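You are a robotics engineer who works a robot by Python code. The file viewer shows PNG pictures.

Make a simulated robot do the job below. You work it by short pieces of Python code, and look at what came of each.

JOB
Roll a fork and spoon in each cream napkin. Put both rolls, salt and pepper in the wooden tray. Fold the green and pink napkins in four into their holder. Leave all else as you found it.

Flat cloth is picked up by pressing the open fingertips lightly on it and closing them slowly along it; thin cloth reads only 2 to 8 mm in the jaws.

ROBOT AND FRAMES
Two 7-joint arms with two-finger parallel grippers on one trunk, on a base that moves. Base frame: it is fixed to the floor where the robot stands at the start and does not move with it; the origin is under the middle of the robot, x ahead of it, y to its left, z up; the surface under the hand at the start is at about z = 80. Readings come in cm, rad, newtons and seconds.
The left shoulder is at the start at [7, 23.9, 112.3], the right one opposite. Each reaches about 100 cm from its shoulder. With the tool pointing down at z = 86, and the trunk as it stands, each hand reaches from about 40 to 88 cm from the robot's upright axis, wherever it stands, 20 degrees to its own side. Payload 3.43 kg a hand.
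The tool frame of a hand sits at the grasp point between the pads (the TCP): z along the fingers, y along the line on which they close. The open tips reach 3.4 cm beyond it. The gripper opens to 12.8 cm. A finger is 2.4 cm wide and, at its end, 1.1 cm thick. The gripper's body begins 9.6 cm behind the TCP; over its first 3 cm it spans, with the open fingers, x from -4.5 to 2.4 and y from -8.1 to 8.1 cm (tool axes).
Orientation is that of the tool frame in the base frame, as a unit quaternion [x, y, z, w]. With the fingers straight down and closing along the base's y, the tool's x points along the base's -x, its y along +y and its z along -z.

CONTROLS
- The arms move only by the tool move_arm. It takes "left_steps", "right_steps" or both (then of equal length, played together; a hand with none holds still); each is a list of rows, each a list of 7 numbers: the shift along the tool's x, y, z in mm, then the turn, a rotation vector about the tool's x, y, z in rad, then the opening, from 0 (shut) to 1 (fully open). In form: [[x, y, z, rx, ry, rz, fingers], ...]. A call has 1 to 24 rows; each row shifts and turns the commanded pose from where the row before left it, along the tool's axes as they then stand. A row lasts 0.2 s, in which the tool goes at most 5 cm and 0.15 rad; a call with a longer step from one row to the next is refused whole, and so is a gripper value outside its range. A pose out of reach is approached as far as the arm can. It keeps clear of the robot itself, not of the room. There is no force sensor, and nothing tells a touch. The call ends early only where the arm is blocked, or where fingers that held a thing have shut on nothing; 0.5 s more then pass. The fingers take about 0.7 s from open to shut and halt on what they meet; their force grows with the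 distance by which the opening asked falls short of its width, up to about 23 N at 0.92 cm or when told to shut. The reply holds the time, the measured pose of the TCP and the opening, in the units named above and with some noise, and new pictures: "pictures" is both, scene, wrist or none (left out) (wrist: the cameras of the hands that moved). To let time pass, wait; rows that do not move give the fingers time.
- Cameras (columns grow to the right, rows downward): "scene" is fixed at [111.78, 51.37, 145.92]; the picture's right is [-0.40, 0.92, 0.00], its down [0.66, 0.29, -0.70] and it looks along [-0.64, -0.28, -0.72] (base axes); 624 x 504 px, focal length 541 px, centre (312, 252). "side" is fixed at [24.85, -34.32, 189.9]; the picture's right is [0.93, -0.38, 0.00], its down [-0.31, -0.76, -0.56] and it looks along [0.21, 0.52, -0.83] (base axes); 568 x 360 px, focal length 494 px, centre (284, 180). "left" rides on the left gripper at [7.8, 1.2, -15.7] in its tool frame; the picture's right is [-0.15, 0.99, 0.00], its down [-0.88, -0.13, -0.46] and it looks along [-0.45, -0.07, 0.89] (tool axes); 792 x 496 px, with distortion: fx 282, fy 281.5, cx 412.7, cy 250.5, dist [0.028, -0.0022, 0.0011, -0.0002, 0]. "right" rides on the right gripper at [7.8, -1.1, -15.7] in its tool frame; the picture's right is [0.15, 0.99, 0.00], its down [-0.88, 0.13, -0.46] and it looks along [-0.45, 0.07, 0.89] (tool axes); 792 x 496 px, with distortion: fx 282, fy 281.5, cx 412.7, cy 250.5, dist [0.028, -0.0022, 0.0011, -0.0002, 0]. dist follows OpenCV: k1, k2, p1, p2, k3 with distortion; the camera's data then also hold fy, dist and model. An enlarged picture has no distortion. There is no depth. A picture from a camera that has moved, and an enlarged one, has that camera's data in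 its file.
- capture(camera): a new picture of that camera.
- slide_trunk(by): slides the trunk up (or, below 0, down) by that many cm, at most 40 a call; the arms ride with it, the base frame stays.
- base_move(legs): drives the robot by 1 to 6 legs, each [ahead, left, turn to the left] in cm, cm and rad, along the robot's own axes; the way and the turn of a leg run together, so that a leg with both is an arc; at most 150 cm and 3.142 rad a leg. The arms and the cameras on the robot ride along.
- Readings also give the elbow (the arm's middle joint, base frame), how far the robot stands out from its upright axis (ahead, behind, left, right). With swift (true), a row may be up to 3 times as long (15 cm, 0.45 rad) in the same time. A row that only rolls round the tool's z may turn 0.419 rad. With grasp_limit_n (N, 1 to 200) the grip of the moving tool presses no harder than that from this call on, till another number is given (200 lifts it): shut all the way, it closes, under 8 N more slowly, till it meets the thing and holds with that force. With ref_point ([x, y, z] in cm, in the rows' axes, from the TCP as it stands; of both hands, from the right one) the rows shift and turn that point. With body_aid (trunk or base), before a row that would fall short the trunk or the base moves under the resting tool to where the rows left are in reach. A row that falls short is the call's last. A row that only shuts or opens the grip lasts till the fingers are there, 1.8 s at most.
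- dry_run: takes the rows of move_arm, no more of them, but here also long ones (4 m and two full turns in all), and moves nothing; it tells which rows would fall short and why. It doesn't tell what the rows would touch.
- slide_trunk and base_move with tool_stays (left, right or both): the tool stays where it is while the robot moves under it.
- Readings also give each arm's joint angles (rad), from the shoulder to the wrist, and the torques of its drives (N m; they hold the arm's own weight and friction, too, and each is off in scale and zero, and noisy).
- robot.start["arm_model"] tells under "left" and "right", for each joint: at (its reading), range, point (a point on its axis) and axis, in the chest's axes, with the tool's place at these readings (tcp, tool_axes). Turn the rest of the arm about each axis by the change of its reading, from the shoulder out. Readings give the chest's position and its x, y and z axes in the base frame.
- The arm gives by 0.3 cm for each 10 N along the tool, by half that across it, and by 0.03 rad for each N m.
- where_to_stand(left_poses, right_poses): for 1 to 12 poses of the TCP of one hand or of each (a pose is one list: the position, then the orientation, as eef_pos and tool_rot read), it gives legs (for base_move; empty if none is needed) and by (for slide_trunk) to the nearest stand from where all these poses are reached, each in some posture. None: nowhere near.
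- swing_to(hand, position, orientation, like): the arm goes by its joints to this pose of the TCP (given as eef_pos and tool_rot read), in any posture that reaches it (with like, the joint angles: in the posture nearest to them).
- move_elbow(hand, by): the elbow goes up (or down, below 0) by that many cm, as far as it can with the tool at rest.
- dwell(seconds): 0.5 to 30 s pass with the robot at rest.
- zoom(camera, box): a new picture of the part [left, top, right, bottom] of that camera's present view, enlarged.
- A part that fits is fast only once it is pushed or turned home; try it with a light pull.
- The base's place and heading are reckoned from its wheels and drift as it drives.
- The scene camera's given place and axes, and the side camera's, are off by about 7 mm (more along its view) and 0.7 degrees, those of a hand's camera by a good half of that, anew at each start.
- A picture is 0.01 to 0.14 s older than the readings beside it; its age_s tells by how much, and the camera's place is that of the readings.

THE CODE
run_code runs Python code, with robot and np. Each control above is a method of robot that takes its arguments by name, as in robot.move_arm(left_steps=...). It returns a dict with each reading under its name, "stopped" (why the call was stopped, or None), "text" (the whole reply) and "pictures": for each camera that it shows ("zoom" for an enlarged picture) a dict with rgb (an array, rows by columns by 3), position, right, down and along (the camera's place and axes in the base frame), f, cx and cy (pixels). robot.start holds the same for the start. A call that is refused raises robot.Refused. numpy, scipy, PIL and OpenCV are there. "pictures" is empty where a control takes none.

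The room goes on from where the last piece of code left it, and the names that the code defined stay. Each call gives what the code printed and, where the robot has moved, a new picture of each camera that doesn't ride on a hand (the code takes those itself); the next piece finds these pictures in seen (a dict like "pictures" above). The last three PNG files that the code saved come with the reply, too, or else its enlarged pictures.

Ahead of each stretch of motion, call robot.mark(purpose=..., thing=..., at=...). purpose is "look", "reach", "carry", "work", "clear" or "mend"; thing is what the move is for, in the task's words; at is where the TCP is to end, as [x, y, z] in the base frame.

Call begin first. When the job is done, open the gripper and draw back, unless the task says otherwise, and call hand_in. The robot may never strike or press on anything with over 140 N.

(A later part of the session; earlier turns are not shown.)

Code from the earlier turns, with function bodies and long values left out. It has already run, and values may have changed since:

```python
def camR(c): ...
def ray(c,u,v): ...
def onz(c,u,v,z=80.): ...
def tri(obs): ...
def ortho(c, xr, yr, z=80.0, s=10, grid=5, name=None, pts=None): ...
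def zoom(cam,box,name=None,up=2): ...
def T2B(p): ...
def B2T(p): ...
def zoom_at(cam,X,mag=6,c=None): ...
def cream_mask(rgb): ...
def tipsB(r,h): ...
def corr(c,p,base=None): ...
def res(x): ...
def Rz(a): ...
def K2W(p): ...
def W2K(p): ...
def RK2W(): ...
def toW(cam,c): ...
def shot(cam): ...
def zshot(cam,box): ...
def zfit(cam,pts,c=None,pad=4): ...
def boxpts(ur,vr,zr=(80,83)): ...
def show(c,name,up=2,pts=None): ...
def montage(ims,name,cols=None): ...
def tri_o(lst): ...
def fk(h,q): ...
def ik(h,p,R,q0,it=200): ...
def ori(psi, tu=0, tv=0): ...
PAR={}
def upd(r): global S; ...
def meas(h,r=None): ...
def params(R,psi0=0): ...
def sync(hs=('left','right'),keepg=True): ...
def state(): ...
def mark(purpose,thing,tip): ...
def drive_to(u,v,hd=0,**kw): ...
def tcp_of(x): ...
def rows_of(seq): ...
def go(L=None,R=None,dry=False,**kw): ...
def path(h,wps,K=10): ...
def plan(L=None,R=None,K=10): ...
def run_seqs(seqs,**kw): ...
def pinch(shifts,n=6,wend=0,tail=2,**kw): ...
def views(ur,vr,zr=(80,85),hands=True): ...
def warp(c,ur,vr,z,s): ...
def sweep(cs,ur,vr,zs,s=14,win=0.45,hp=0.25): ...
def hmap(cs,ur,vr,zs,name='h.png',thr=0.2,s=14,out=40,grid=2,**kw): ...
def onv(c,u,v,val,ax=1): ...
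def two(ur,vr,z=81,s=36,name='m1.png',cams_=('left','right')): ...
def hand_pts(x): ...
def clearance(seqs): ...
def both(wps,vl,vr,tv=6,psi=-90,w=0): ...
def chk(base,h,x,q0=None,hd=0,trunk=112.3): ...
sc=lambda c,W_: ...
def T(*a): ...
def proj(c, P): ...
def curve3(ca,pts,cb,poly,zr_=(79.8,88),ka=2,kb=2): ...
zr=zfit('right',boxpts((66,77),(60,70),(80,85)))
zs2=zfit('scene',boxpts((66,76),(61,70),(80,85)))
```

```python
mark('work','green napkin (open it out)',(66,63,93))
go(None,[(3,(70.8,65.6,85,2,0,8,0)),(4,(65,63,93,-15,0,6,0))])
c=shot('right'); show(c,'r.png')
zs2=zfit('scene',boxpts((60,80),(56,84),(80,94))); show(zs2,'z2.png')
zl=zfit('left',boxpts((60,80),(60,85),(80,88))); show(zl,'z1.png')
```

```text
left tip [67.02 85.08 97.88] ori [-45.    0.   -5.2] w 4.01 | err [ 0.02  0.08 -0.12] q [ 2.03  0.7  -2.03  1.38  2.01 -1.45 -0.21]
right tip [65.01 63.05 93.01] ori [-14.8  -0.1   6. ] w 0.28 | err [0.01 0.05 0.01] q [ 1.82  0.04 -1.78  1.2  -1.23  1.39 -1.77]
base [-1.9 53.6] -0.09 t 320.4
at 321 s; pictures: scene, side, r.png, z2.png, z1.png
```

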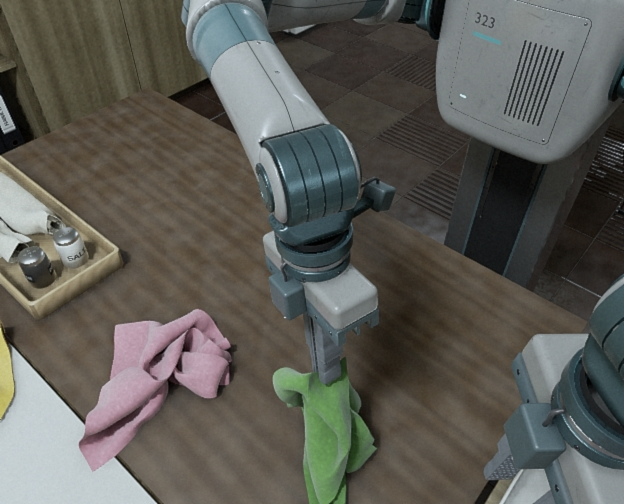

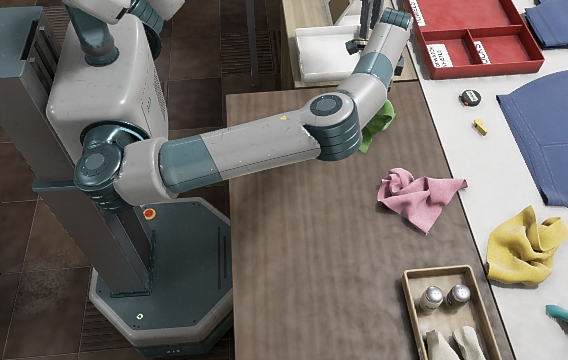

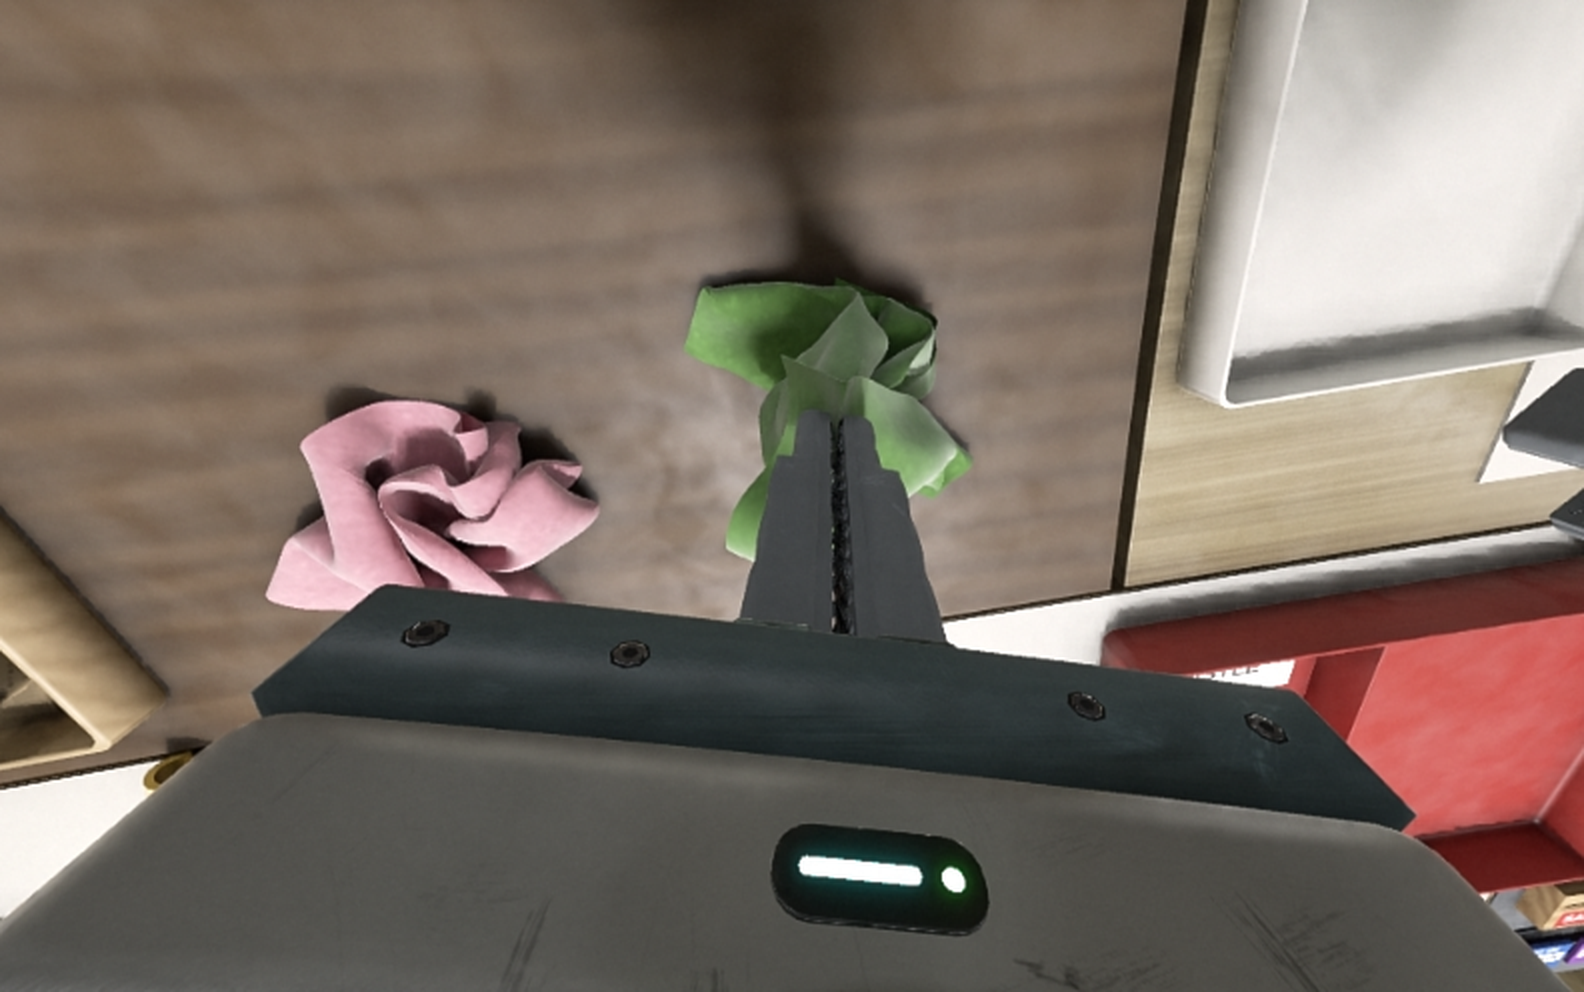

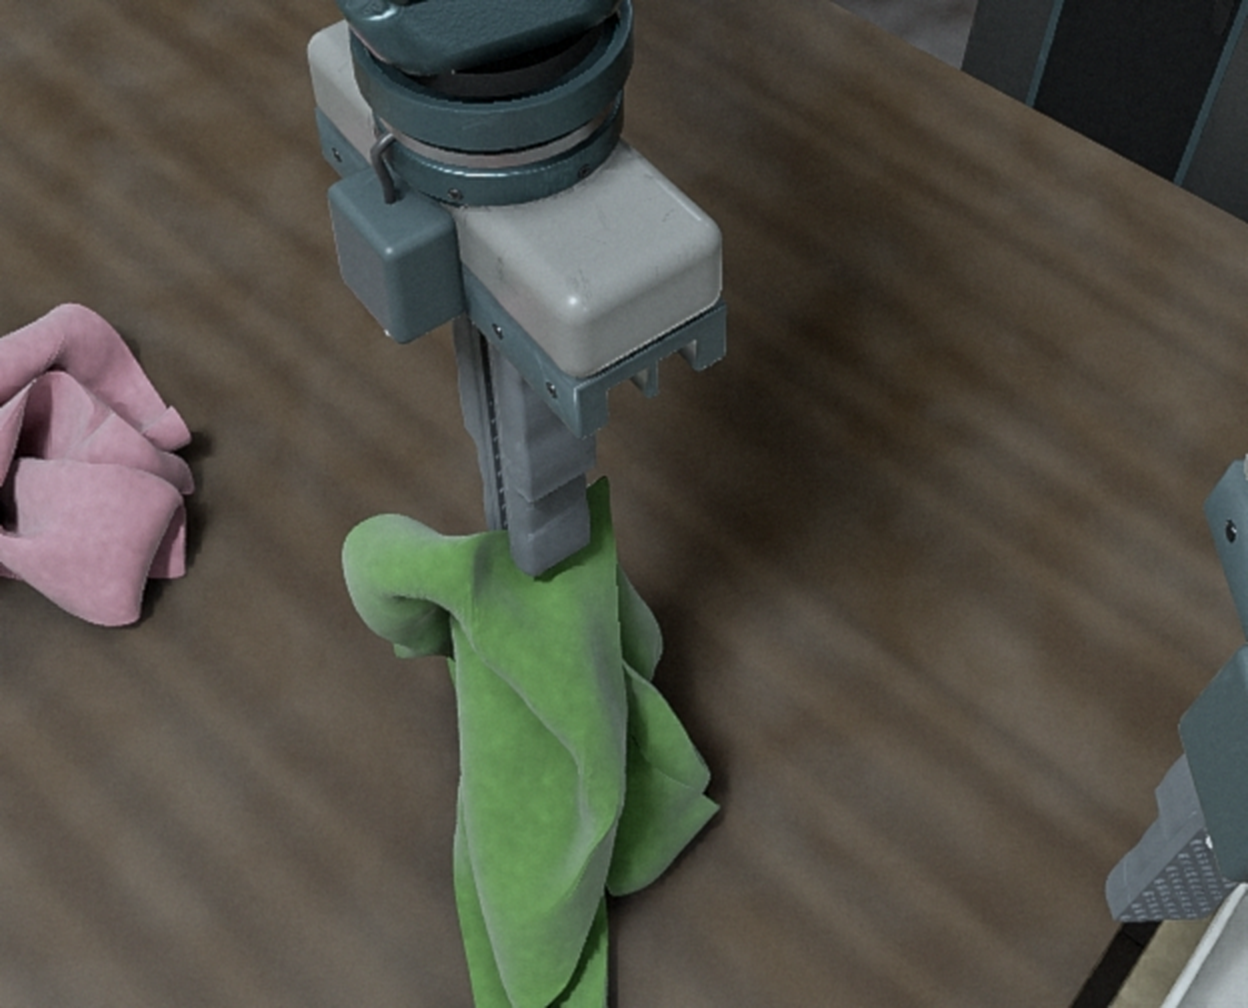

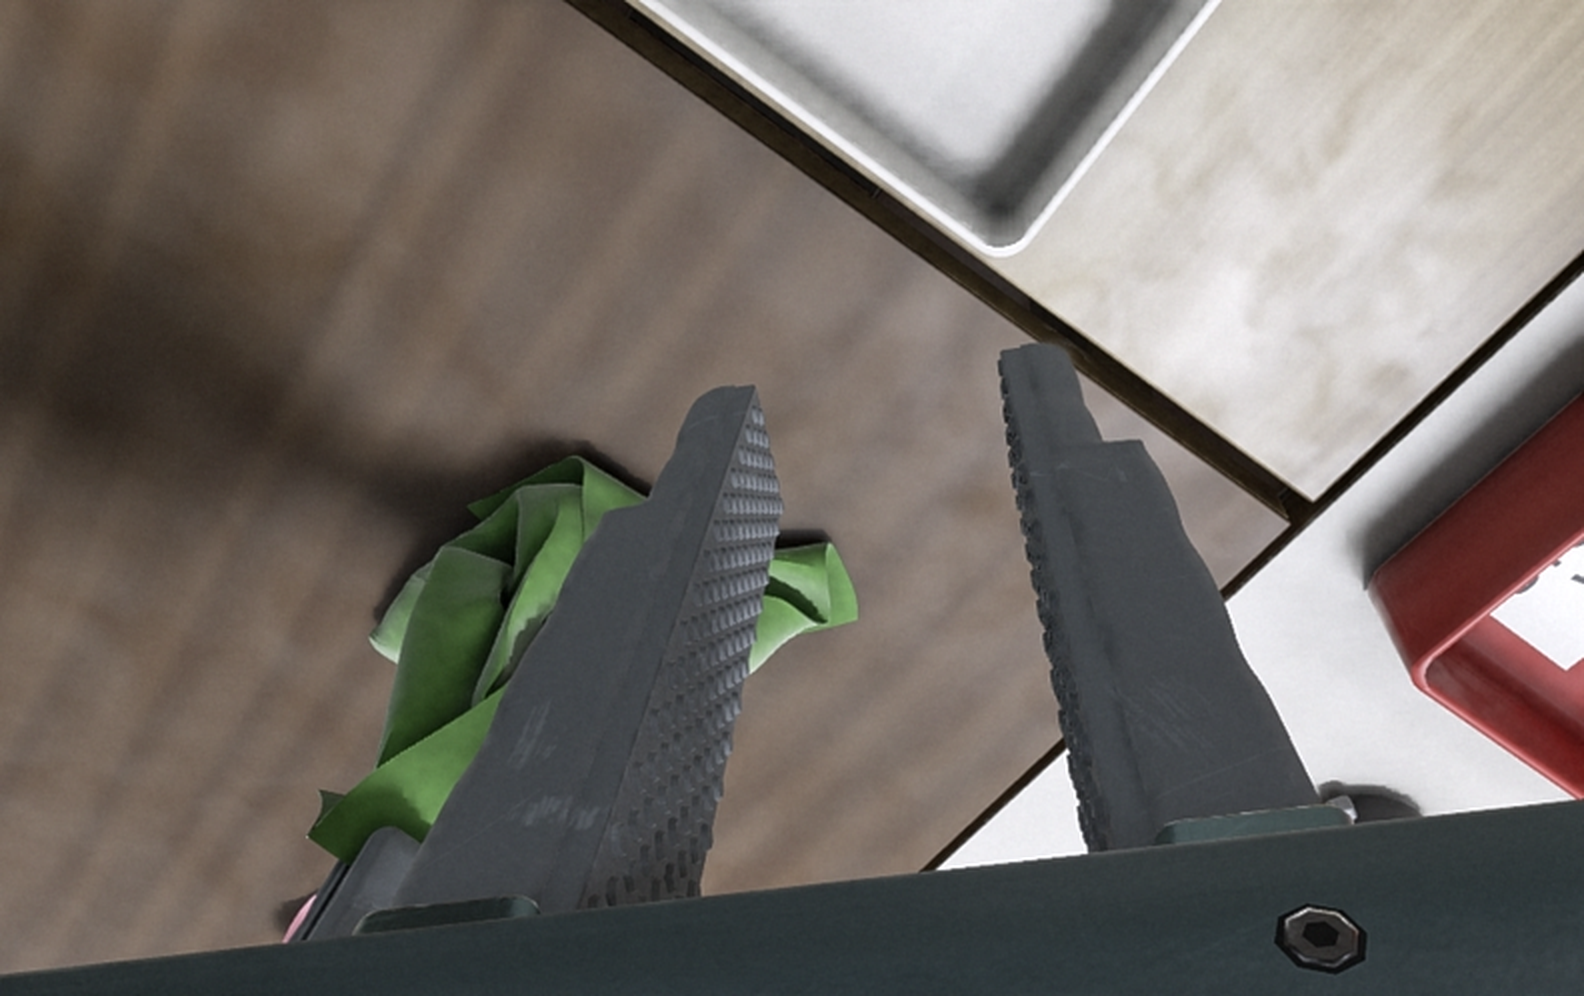

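```python
am=robot.start['arm_model']
print([j['range'] for j in am['left']['joints']] if 'joints' in am['left'] else am['left'])
b=(-1.9,53.6)
for tr in (112.3,127):
    for x in [(55,60,121,-15,0,6,0),(55,60,121,-15,25,6,0),(50,55,114,0,0,7,0),(50,55,114,0,20,7,0),(38,55,81,0,0,7,0),(70,55,80.5,0,0,7,0)]:
        chk(b,'right',x,trunk=tr)
```

```text
{'at': [2.52793, 1.37532, -2.22721, 2.04605, 1.84516, -1.74847, 0.63966], 'range': [[-1.15192, 2.96706], [-0.40143, 2.56563], [-2.56563, 2.56563], [0.03491, 2.51327], [-2.86234, 2.86234], [-2.00713, 2.00713], [-3.00197, 3.00197]], 'point': [[6.6, 16.13, 0.09], [6.6, 23.74, 0.1], [8.03, 36.34, 2.17], [14.45, 65.25, 7.94], [24.69, 61.55, 10.79], [42.77, 48.14, 14.95], [42.82, 48.16, 9.45]], 'axis': [[0.0, -1.0, -0.0018], [-0.8197, -0.001, 0.5729], [-0.1113, -0.9807, -0.161], [0.3064, 0.1203, -0.9443], [-0.7897, 0.586, -0.1816], [-0.5946, -0.8039, -0.0084], [-0.0089, -0.0038, 1.0]], 'slides': [False, False, False, False, False, False, False], 'tcp': [42.98, 48.23, -8.65], 'tool_axes': [[-1.0, -0.0028, -0.0089], [-0.0028, 1.0, 0.0038], [0.0089, 0.0038, -1.0]]}
(-1.9, 53.6) right (55, 60, 121, -15, 0, 6, 0) [ 2.19  0.09 -1.58  1.18 -0.96  1.74 -1.7 ] err 0.0 0.0 elbow [ 40.  29. 137.]
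(-1.9, 53.6) right (55, 60, 121, -15, 25, 6, 0) [ 2.32  0.19 -1.64  1.61 -1.25  1.46 -1.42] err 0.0 0.0 elbow [ 36.  25. 141.]
(-1.9, 53.6) right (50, 55, 114, 0, 0, 7, 0) [ 2.13  0.3  -1.57  1.63 -1.    1.59 -1.78] err 0.0 0.0 elbow [ 40.  20. 135.]
(-1.9, 53.6) right (50, 55, 114, 0, 20, 7, 0) [ 2.25  0.34 -1.62  1.91 -1.25  1.41 -1.54] err 0.0 0.0 elbow [ 37.  18. 138.]
(-1.9, 53.6) right (38, 55, 81, 0, 0, 7, 0) [ 1.78  0.26 -1.94  2.24 -1.65  1.09 -1.17] err 0.0 0.0 elbow [ 46.  21. 120.]
(-1.9, 53.6) right (70, 55, 80.5, 0, 0, 7, 0) [ 1.61  0.13 -1.83  1.09 -1.34  1.27 -2.22] err 0.0 0.0 elbow [ 48.  27. 113.]
(-1.9, 53.6) right (55, 60, 121, -15, 0, 6, 0) [ 2.03  0.17 -1.67  1.5  -1.09  1.49 -1.57] err 0.0 0.0 elbow [ 43.  25. 146.]
(-1.9, 53.6) right (55, 60, 121, -15, 25, 6, 0) [ 2.18  0.19 -1.77  1.88 -1.46  1.27 -1.18] err 0.0 0.0 elbow [ 40.  24. 151.]
(-1.9, 53.6) right (50, 55, 114, 0, 0, 7, 0) [ 1.96  0.33 -1.7   1.84 -1.2   1.36 -1.68] err 0.0 0.0 elbow [ 43.  19. 143.]
(-1.9, 53.6) right (50, 55, 114, 0, 20, 7, 0) [ 2.1   0.32 -1.8   2.12 -1.54  1.23 -1.32] err 0.0 0.0 elbow [ 41.  19. 147.]
(-1.9, 53.6) right (38, 55, 81, 0, 0, 7, 0) [ 1.53  0.2  -2.14  2.11 -1.98  1.   -1.12] err 0.0 0.0 elbow [ 47.  23. 124.]
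(-1.9, 53.6) right (70, 55, 80.5, 0, 0, 7, 0) [ 1.4   0.07 -1.89  0.93 -1.42  1.12 -2.3 ] err 0.0 0.0 elbow [ 47.  30. 119.]
at 321 s; pictures: none, as the robot has not moved
```

```python
mark('work','green napkin (open it out)',(55,60,120))
go(None,[(9,(55,60,120,-15,0,6,0))])
c=shot('right'); show(c,'r.png')
zs2=zfit('scene',boxpts((46,64),(50,70),(80,122))); show(zs2,'z2.png')
zd=zfit('side',boxpts((46,64),(50,70),(80,122))); show(zd,'z1.png')
```

```text
left tip [67.01 85.06 97.9 ] ori [-45.    0.   -5.2] w 4.01 | err [ 0.01  0.06 -0.1 ] q [ 2.03  0.7  -2.03  1.38  2.01 -1.45 -0.21]
right tip [ 54.96  60.09 120.04] ori [-14.8  -0.    5.8] w 0.28 | err [-0.04  0.09  0.04] q [ 2.2   0.12 -1.58  1.24 -0.96  1.72 -1.68]
base [-1.9 53.6] -0.09 t 323.0
at 325 s; pictures: scene, side, r.png, z2.png, z1.png
```

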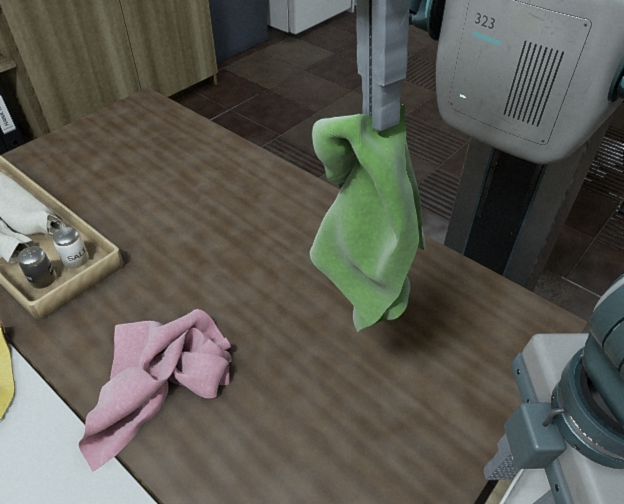

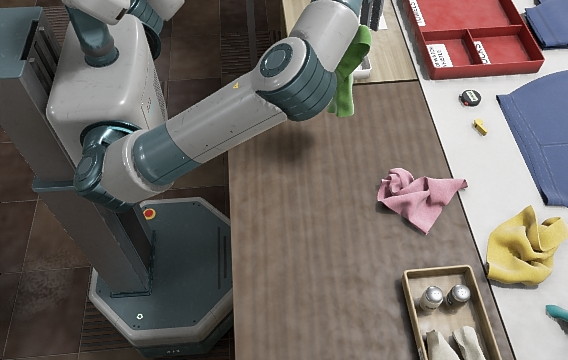

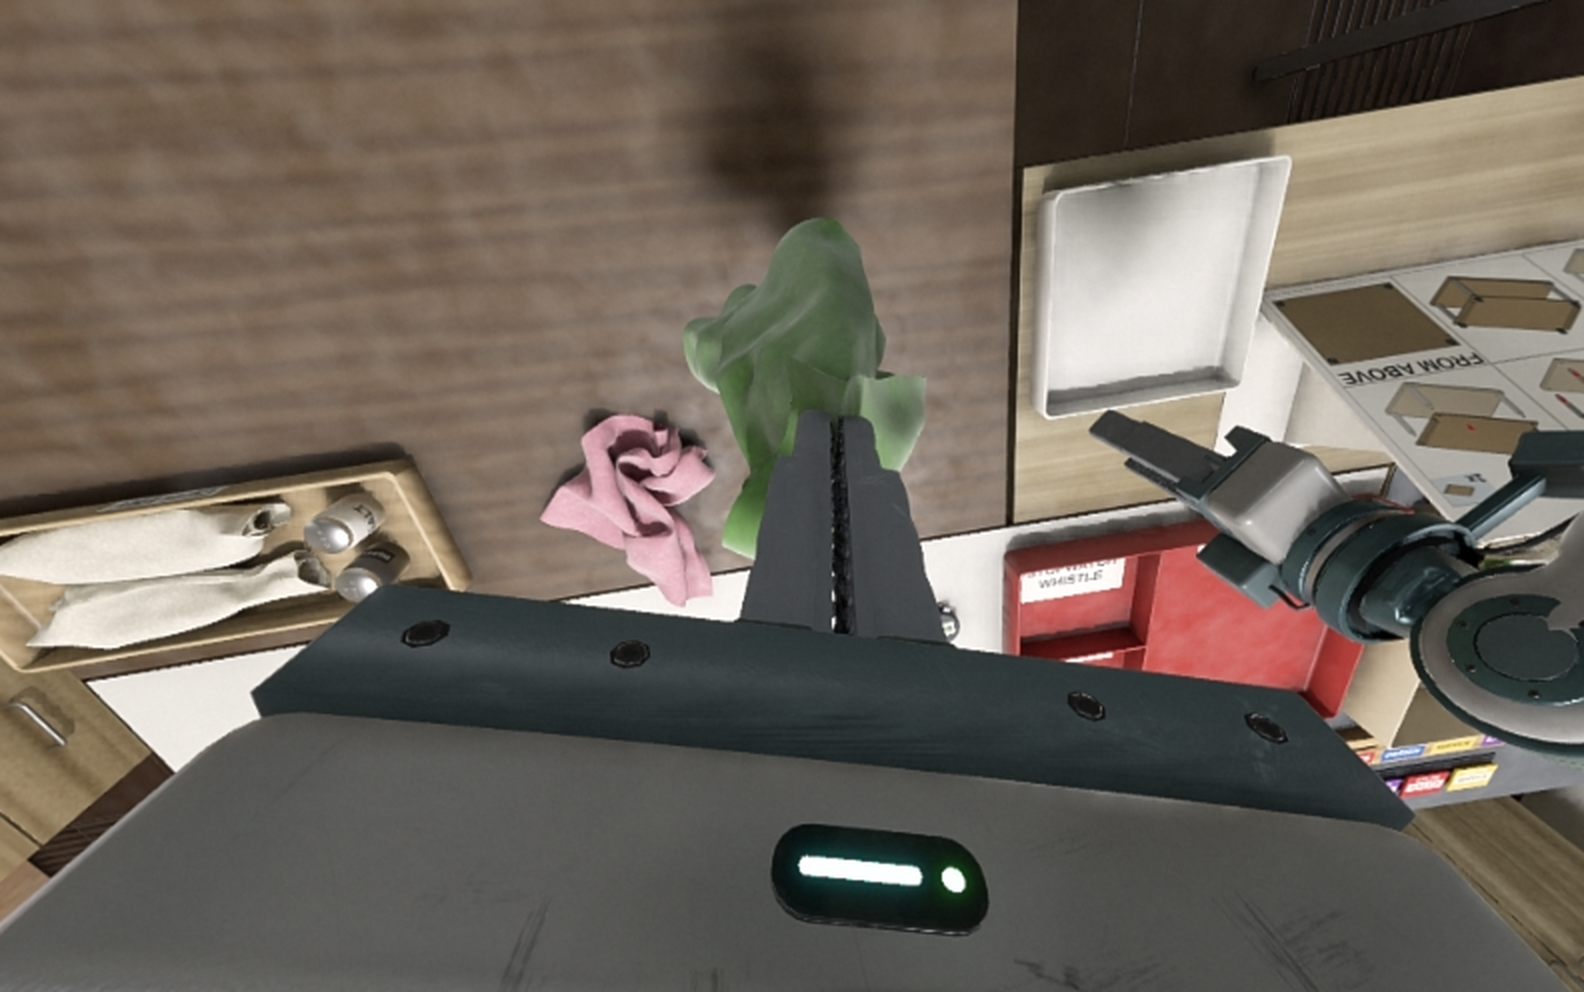

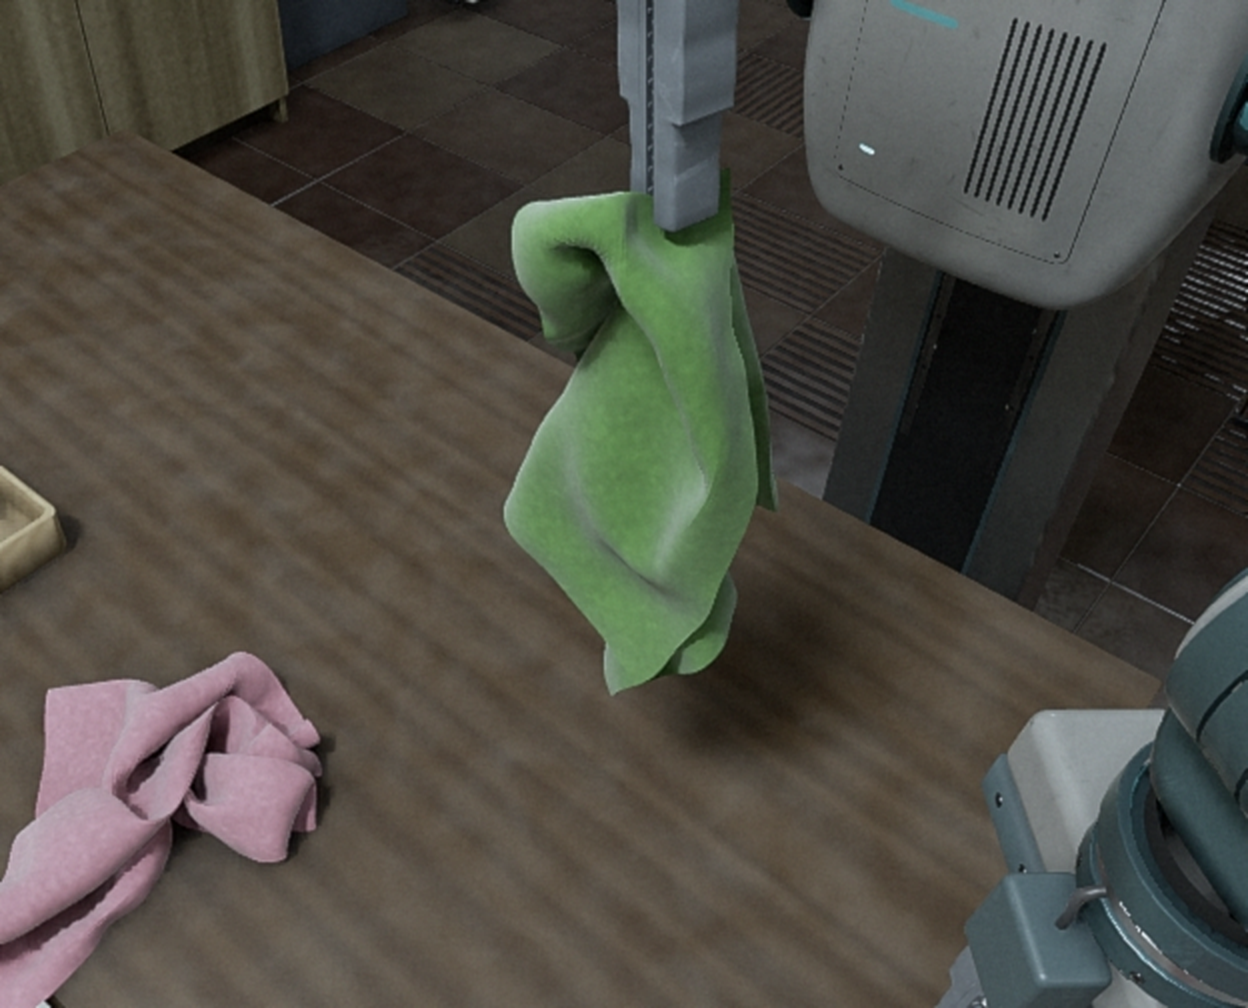

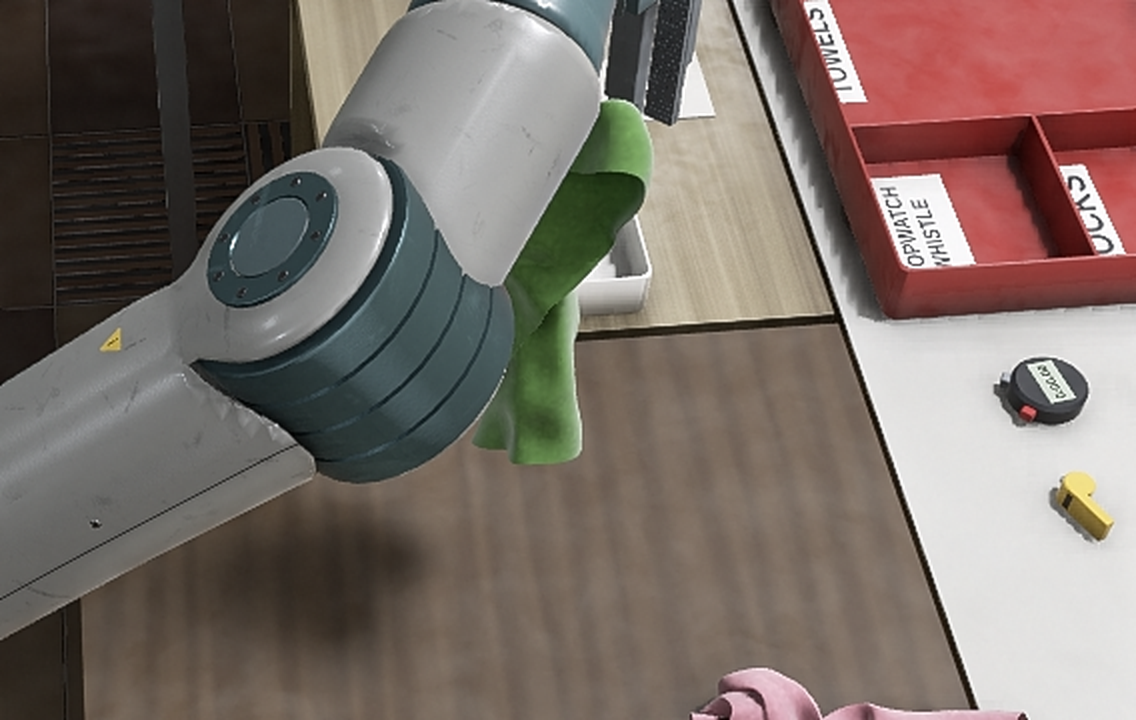

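```python
for z in (92,94,96,98,100): 
    P=onz(zs2,612/2,694/2,z); print(z,P.round(1),(proj(zd,P)*2).round(),(proj(c,P)*2).round())
print(T((zs2,505,515),(zd,578,455)))
zr=zfit('right',boxpts((46,64),(52,68),(92,112))); show(zr,'z1.png')
zs3=zfit('scene',boxpts((50,60),(56,64),(92,106))); show(zs3,'z2.png')
cl=shot('left'); show(cl,'l.png')
```

```text
92 [57.  60.9 92. ] [[545. 453.]] [[809. 344.]]
94 [58.2 61.7 94. ] [[565. 422.]] [[823. 363.]]
96 [59.5 62.5 96. ] [[585. 390.]] [[837. 384.]]
98 [60.7 63.4 98. ] [[606. 358.]] [[853. 405.]]
100 [ 62.   64.2 100. ] [[626. 325.]] [[869. 428.]]
(array([ 56.93,  53.23, 100.35]), array([0.04, 0.04]))
at 325 s; pictures: z1.png, z2.png, l.png
```

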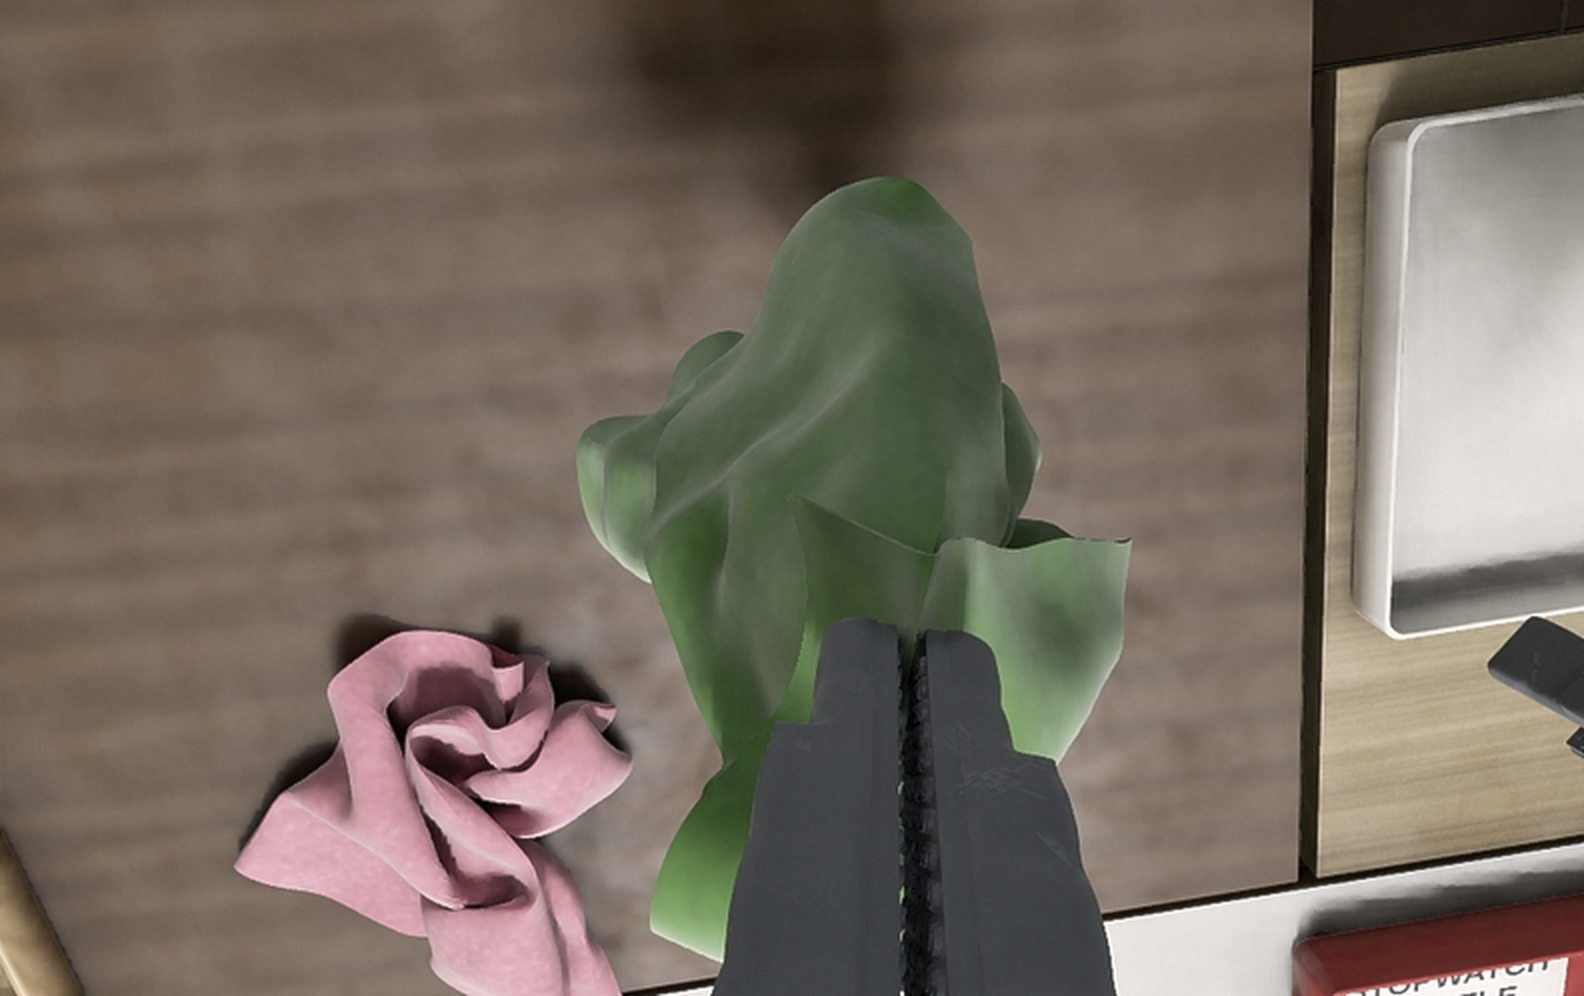

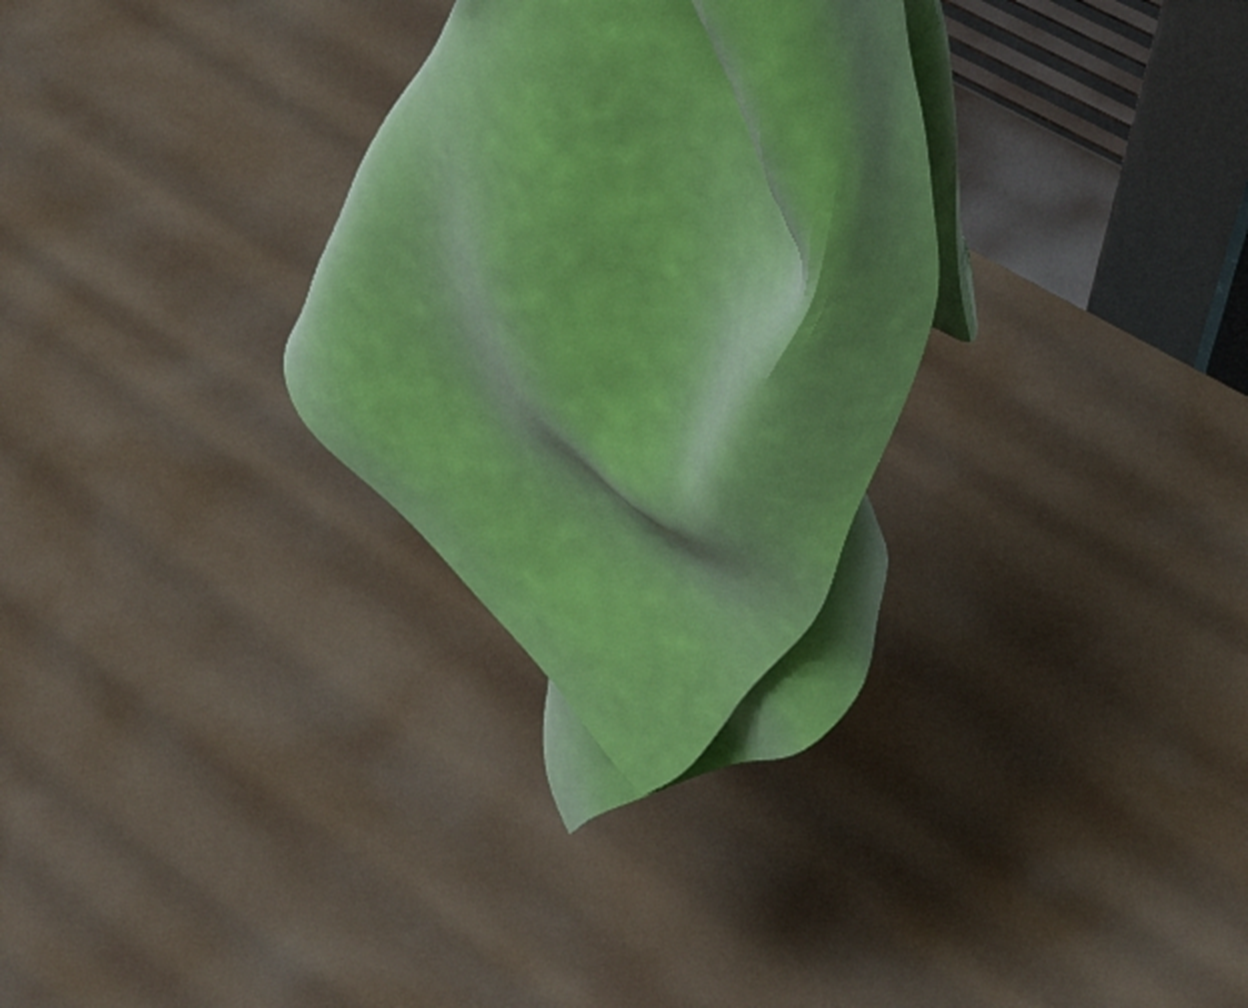

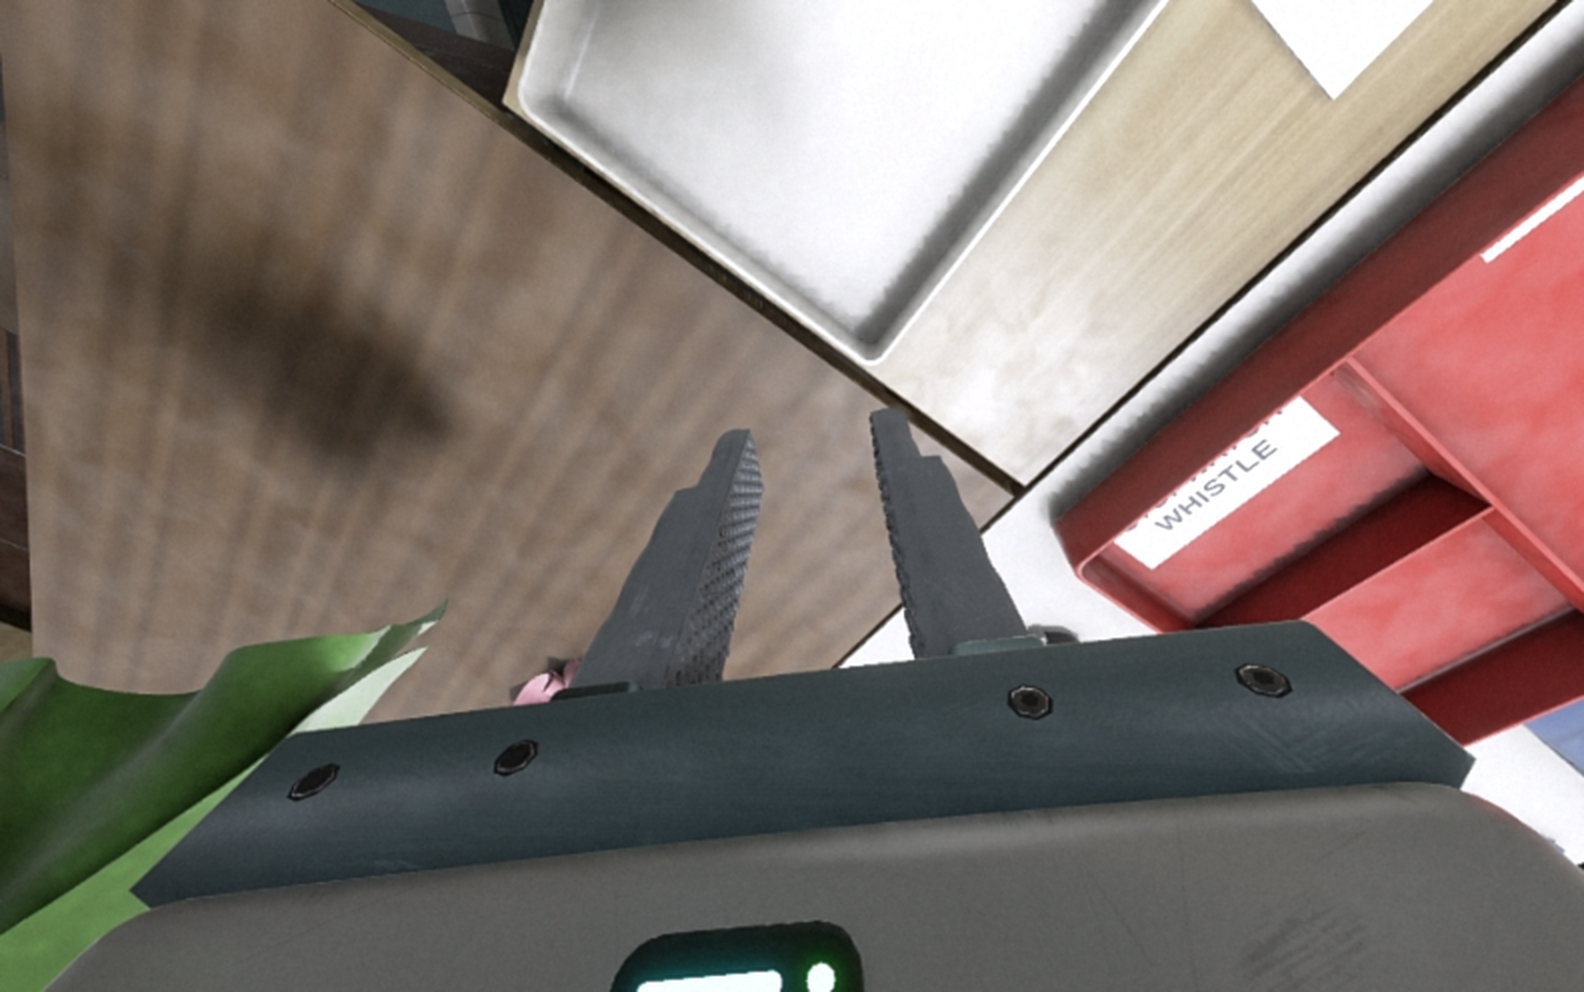

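```python
print('G3',T((zs3,648,795),(cl,426,648)))
print('G1',T((zs3,570,833),(cl,446,600)))
zl=zfit('left',boxpts((48,60),(54,64),(88,100))); show(zl,'z1.png')
zs4=zfit('scene',boxpts((54,60),(58,64),(89,97))); show(zs4,'z2.png')
```

```text
G3 (array([58.58, 64.09, 96.66]), array([0.06, 0.06]))
G1 (array([57.31, 61.62, 91.9 ]), array([0.03, 0.03]))
at 325 s; pictures: z1.png, z2.png
```

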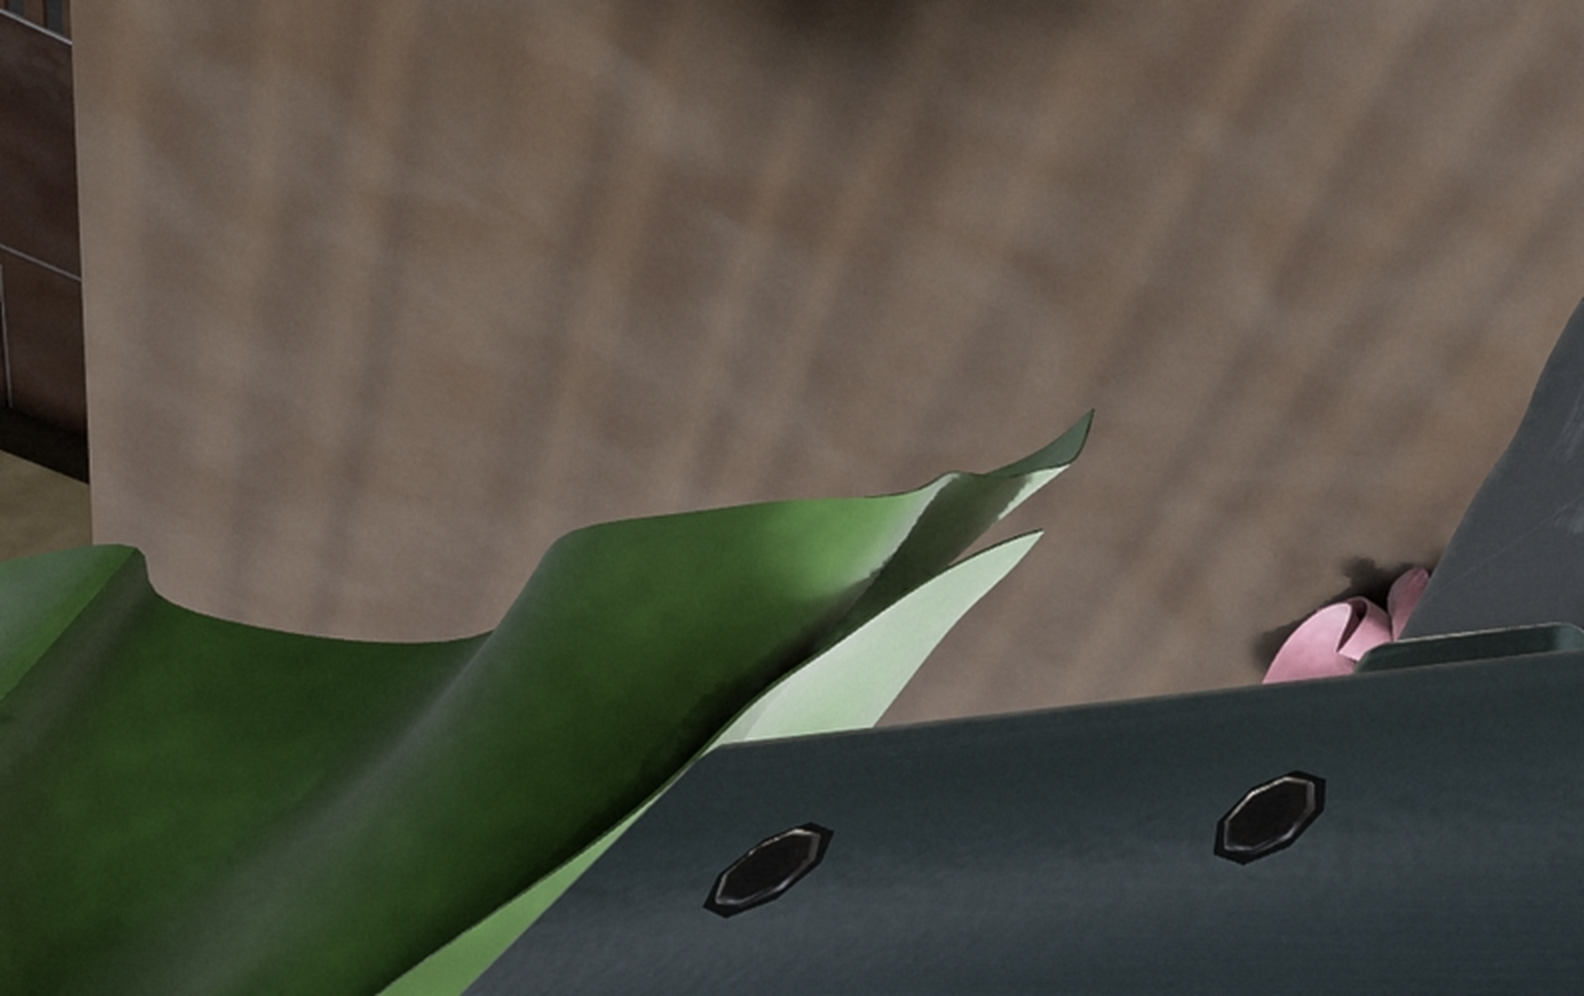

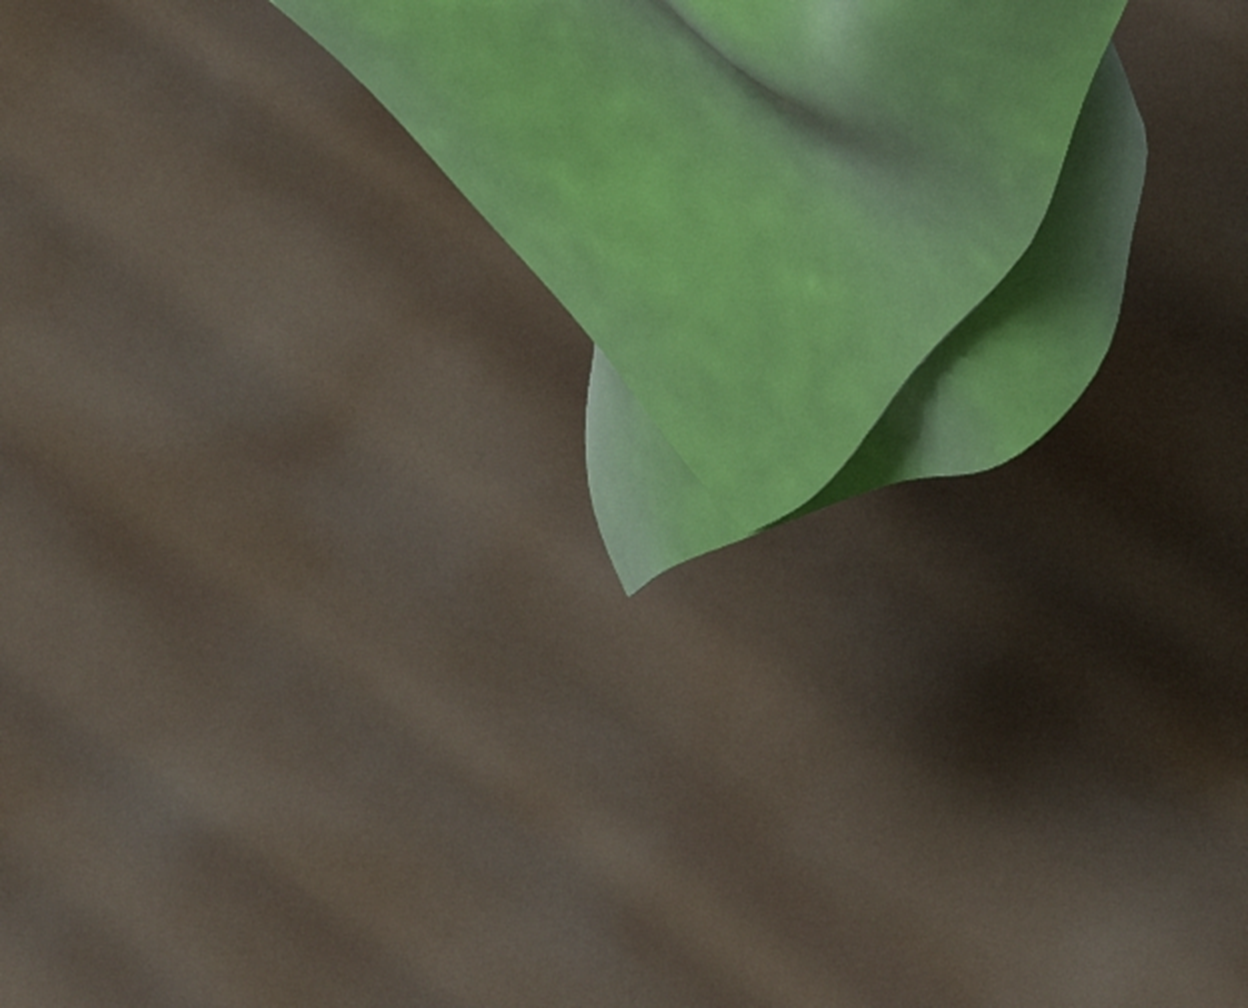

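```python
print('hem G3-G2'); H1=curve3(zl,[(1043,532),(1000,545),(960,562),(880,615),(790,672),(720,735),(560,862),(380,992)],zs4,[(745,537),(815,497),(870,430),(930,355),(1030,245),(1060,160),(1128,0),(1200,-200)],(88,112))
print('hem G3-G1'); H2=curve3(zl,[(1000,578),(950,632),(875,725)],zs4,[(745,537),(680,455),(595,345),(430,160),(270,0)],(88,112))
print('back G1-G4'); H3=curve3(zl,[(1093,410),(985,475),(945,473),(870,497),(720,507),(580,530)],zs4,[(628,597),(680,563),(760,530),(890,483),(990,468),(1060,420),(1110,345),(1148,150)],(86,104))
print('back G1-G3'); H4=curve3(zl,[(1075,460),(1000,520),(950,565)],zs4,[(628,597),(595,510),(585,430),(595,345),(610,250)],(86,104))
```

```text
hem G3-G2
(1043, 532) [58.6  63.95 96.45] 7.2
(1000, 545) [58.27 64.51 97.4 ] 0.5
(960, 562) [58.   64.75 98.15] 2.3
(880, 615) [57.73 65.27 99.85] 2.7
(790, 672) [ 57.45  65.84 101.5 ] 2.3
(720, 735) [ 57.46  66.31 102.9 ] 3.2
(560, 862) [ 57.19  66.56 105.1 ] 2.8
(380, 992) [ 56.81  66.63 106.95] 2.7
hem G3-G1
(1000, 578) [58.41 62.88 96.95] 0.2
(950, 632) [58.16 61.48 97.45] 0.7
(875, 725) [57.89 59.05 98.25] 1.1
back G1-G4
(1093, 410) [57.35 61.64 91.8 ] 7.8
(985, 475) [57.19 64.25 96.1 ] 1.3
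(945, 473) [56.85 65.14 97.  ] 0.0
(870, 497) [56.57 66.49 98.85] 1.8
(720, 507) [55.11 66.4  99.95] 1.4
(580, 530) [ 53.85  65.77 100.75] 0.4
back G1-G3
(1075, 460) [57.79 61.69 93.15] 0.3
(1000, 520) [57.33 60.78 94.5 ] 1.4
(950, 565) [57.19 60.67 95.75] 0.9
at 325 s; pictures: none, as the robot has not moved
```

```python
G3=np.array([58.6,64.0,96.5]); e1=np.array([-0.236,0.344,0.908]); e2=np.array([-0.133,-0.933,0.333]); nn=np.cross(e1,e2); nn/=np.linalg.norm(nn)
f_=e2*np.cos(np.radians(12))-e1*np.sin(np.radians(12)); f_/=np.linalg.norm(f_)
x_=np.cross(nn,f_); 
if x_[2]<0: x_=-x_
y_=np.cross(f_,x_); Rg=np.stack([x_,y_,f_],1); og=params(Rg,60); print(f_.round(2),np.round(og,1))
tipg=G3+1.5*e1+2.0*e2+0.5*nn; pre=tipg-8*f_; print(tipg,pre)
b=(-1.9,53.6)
q=chk(b,'left',tuple(np.r_[pre,og,2.6].round(1))); q=chk(b,'left',tuple(np.r_[tipg,og,2.6].round(1)),q0=q)
L=[(6,(62,79,100,20,0,-25,2.6)),(8,tuple(np.r_[pre,og,2.6]))]
seqs=go(L,None,dry=True); print(clearance(seqs))
pts=np.vstack([hand_pts(x) for x in seqs['left']]); print(pts.min(0),pts.max(0))
for x in seqs['left'][::2]:
    p=hand_pts(x); print(np.round(x,0),'min z',p[:,2].min().round(1),'max v',p[:,1].max().round(1))
```

```text
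[-0.08 -0.99  0.14] [ 75.1  -4.7 -97.9]
[58.4614842  62.62888454 98.66114316] [59.11170302 70.5263284  97.56223646]
(-1.9, 53.6) left (np.float64(59.1), np.float64(70.5), np.float64(97.6), np.float64(75.1), np.float64(-4.7), np.float64(-97.9), np.float64(2.6)) [ 0.87  0.86 -0.92  1.42  2.84 -1.24  1.27] err 0.0 0.0 elbow [ 29. 108.  95.]
(-1.9, 53.6) left (np.float64(58.5), np.float64(62.6), np.float64(98.7), np.float64(75.1), np.float64(-4.7), np.float64(-97.9), np.float64(2.6)) [ 0.89  0.79 -0.96  1.55  2.8  -1.05  1.31] err 0.0 0.0 elbow [ 31. 106.  94.]
left rows 21 max step 10.6 0.133
every row is in reach
[17.8 17.7 17.9 17.8 17.5 17.1 16.9 16.8 16.8 17.1 17.7 18.5 19.1 19.9
 21.  22.3 22.3 22.3 22.4 22.6 22.8 23.1]
[50.59615905 70.20648592 87.75748706] [ 74.4246212  104.76290568 131.25694578]
[ 67.  85.  98. -45.   0.  -5.   4.] min z 97.7 max v 96.8
[ 66.  84.  99. -30.   0.  -7.   4.] min z 98.2 max v 94.5
[ 65.  83.  99. -15.   0. -10.   3.] min z 98.6 max v 94.2
[ 63.  81. 100.  -0.   0. -15.   3.] min z 98.8 max v 93.9
[ 62.  80. 100.  13.   0. -22.   3.] min z 98.7 max v 96.3
[ 62.  78. 100.  27.  -0. -29.   3.] min z 98.3 max v 98.8
[ 61.  77. 100.  38.  -0. -39.   3.] min z 97.8 max v 101.3
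[ 60.  75. 100.  49.  -1. -50.   3.] min z 97.3 max v 103.5
[ 60.  74.  99.  58.  -2. -63.   3.] min z 96.8 max v 104.7
[ 59.  72.  99.  66.  -3. -76.   3.] min z 96.3 max v 104.5
[ 59.  71.  98.  72.  -4. -91.   3.] min z 91.9 max v 102.9
at 325 s; pictures: scene, side
```

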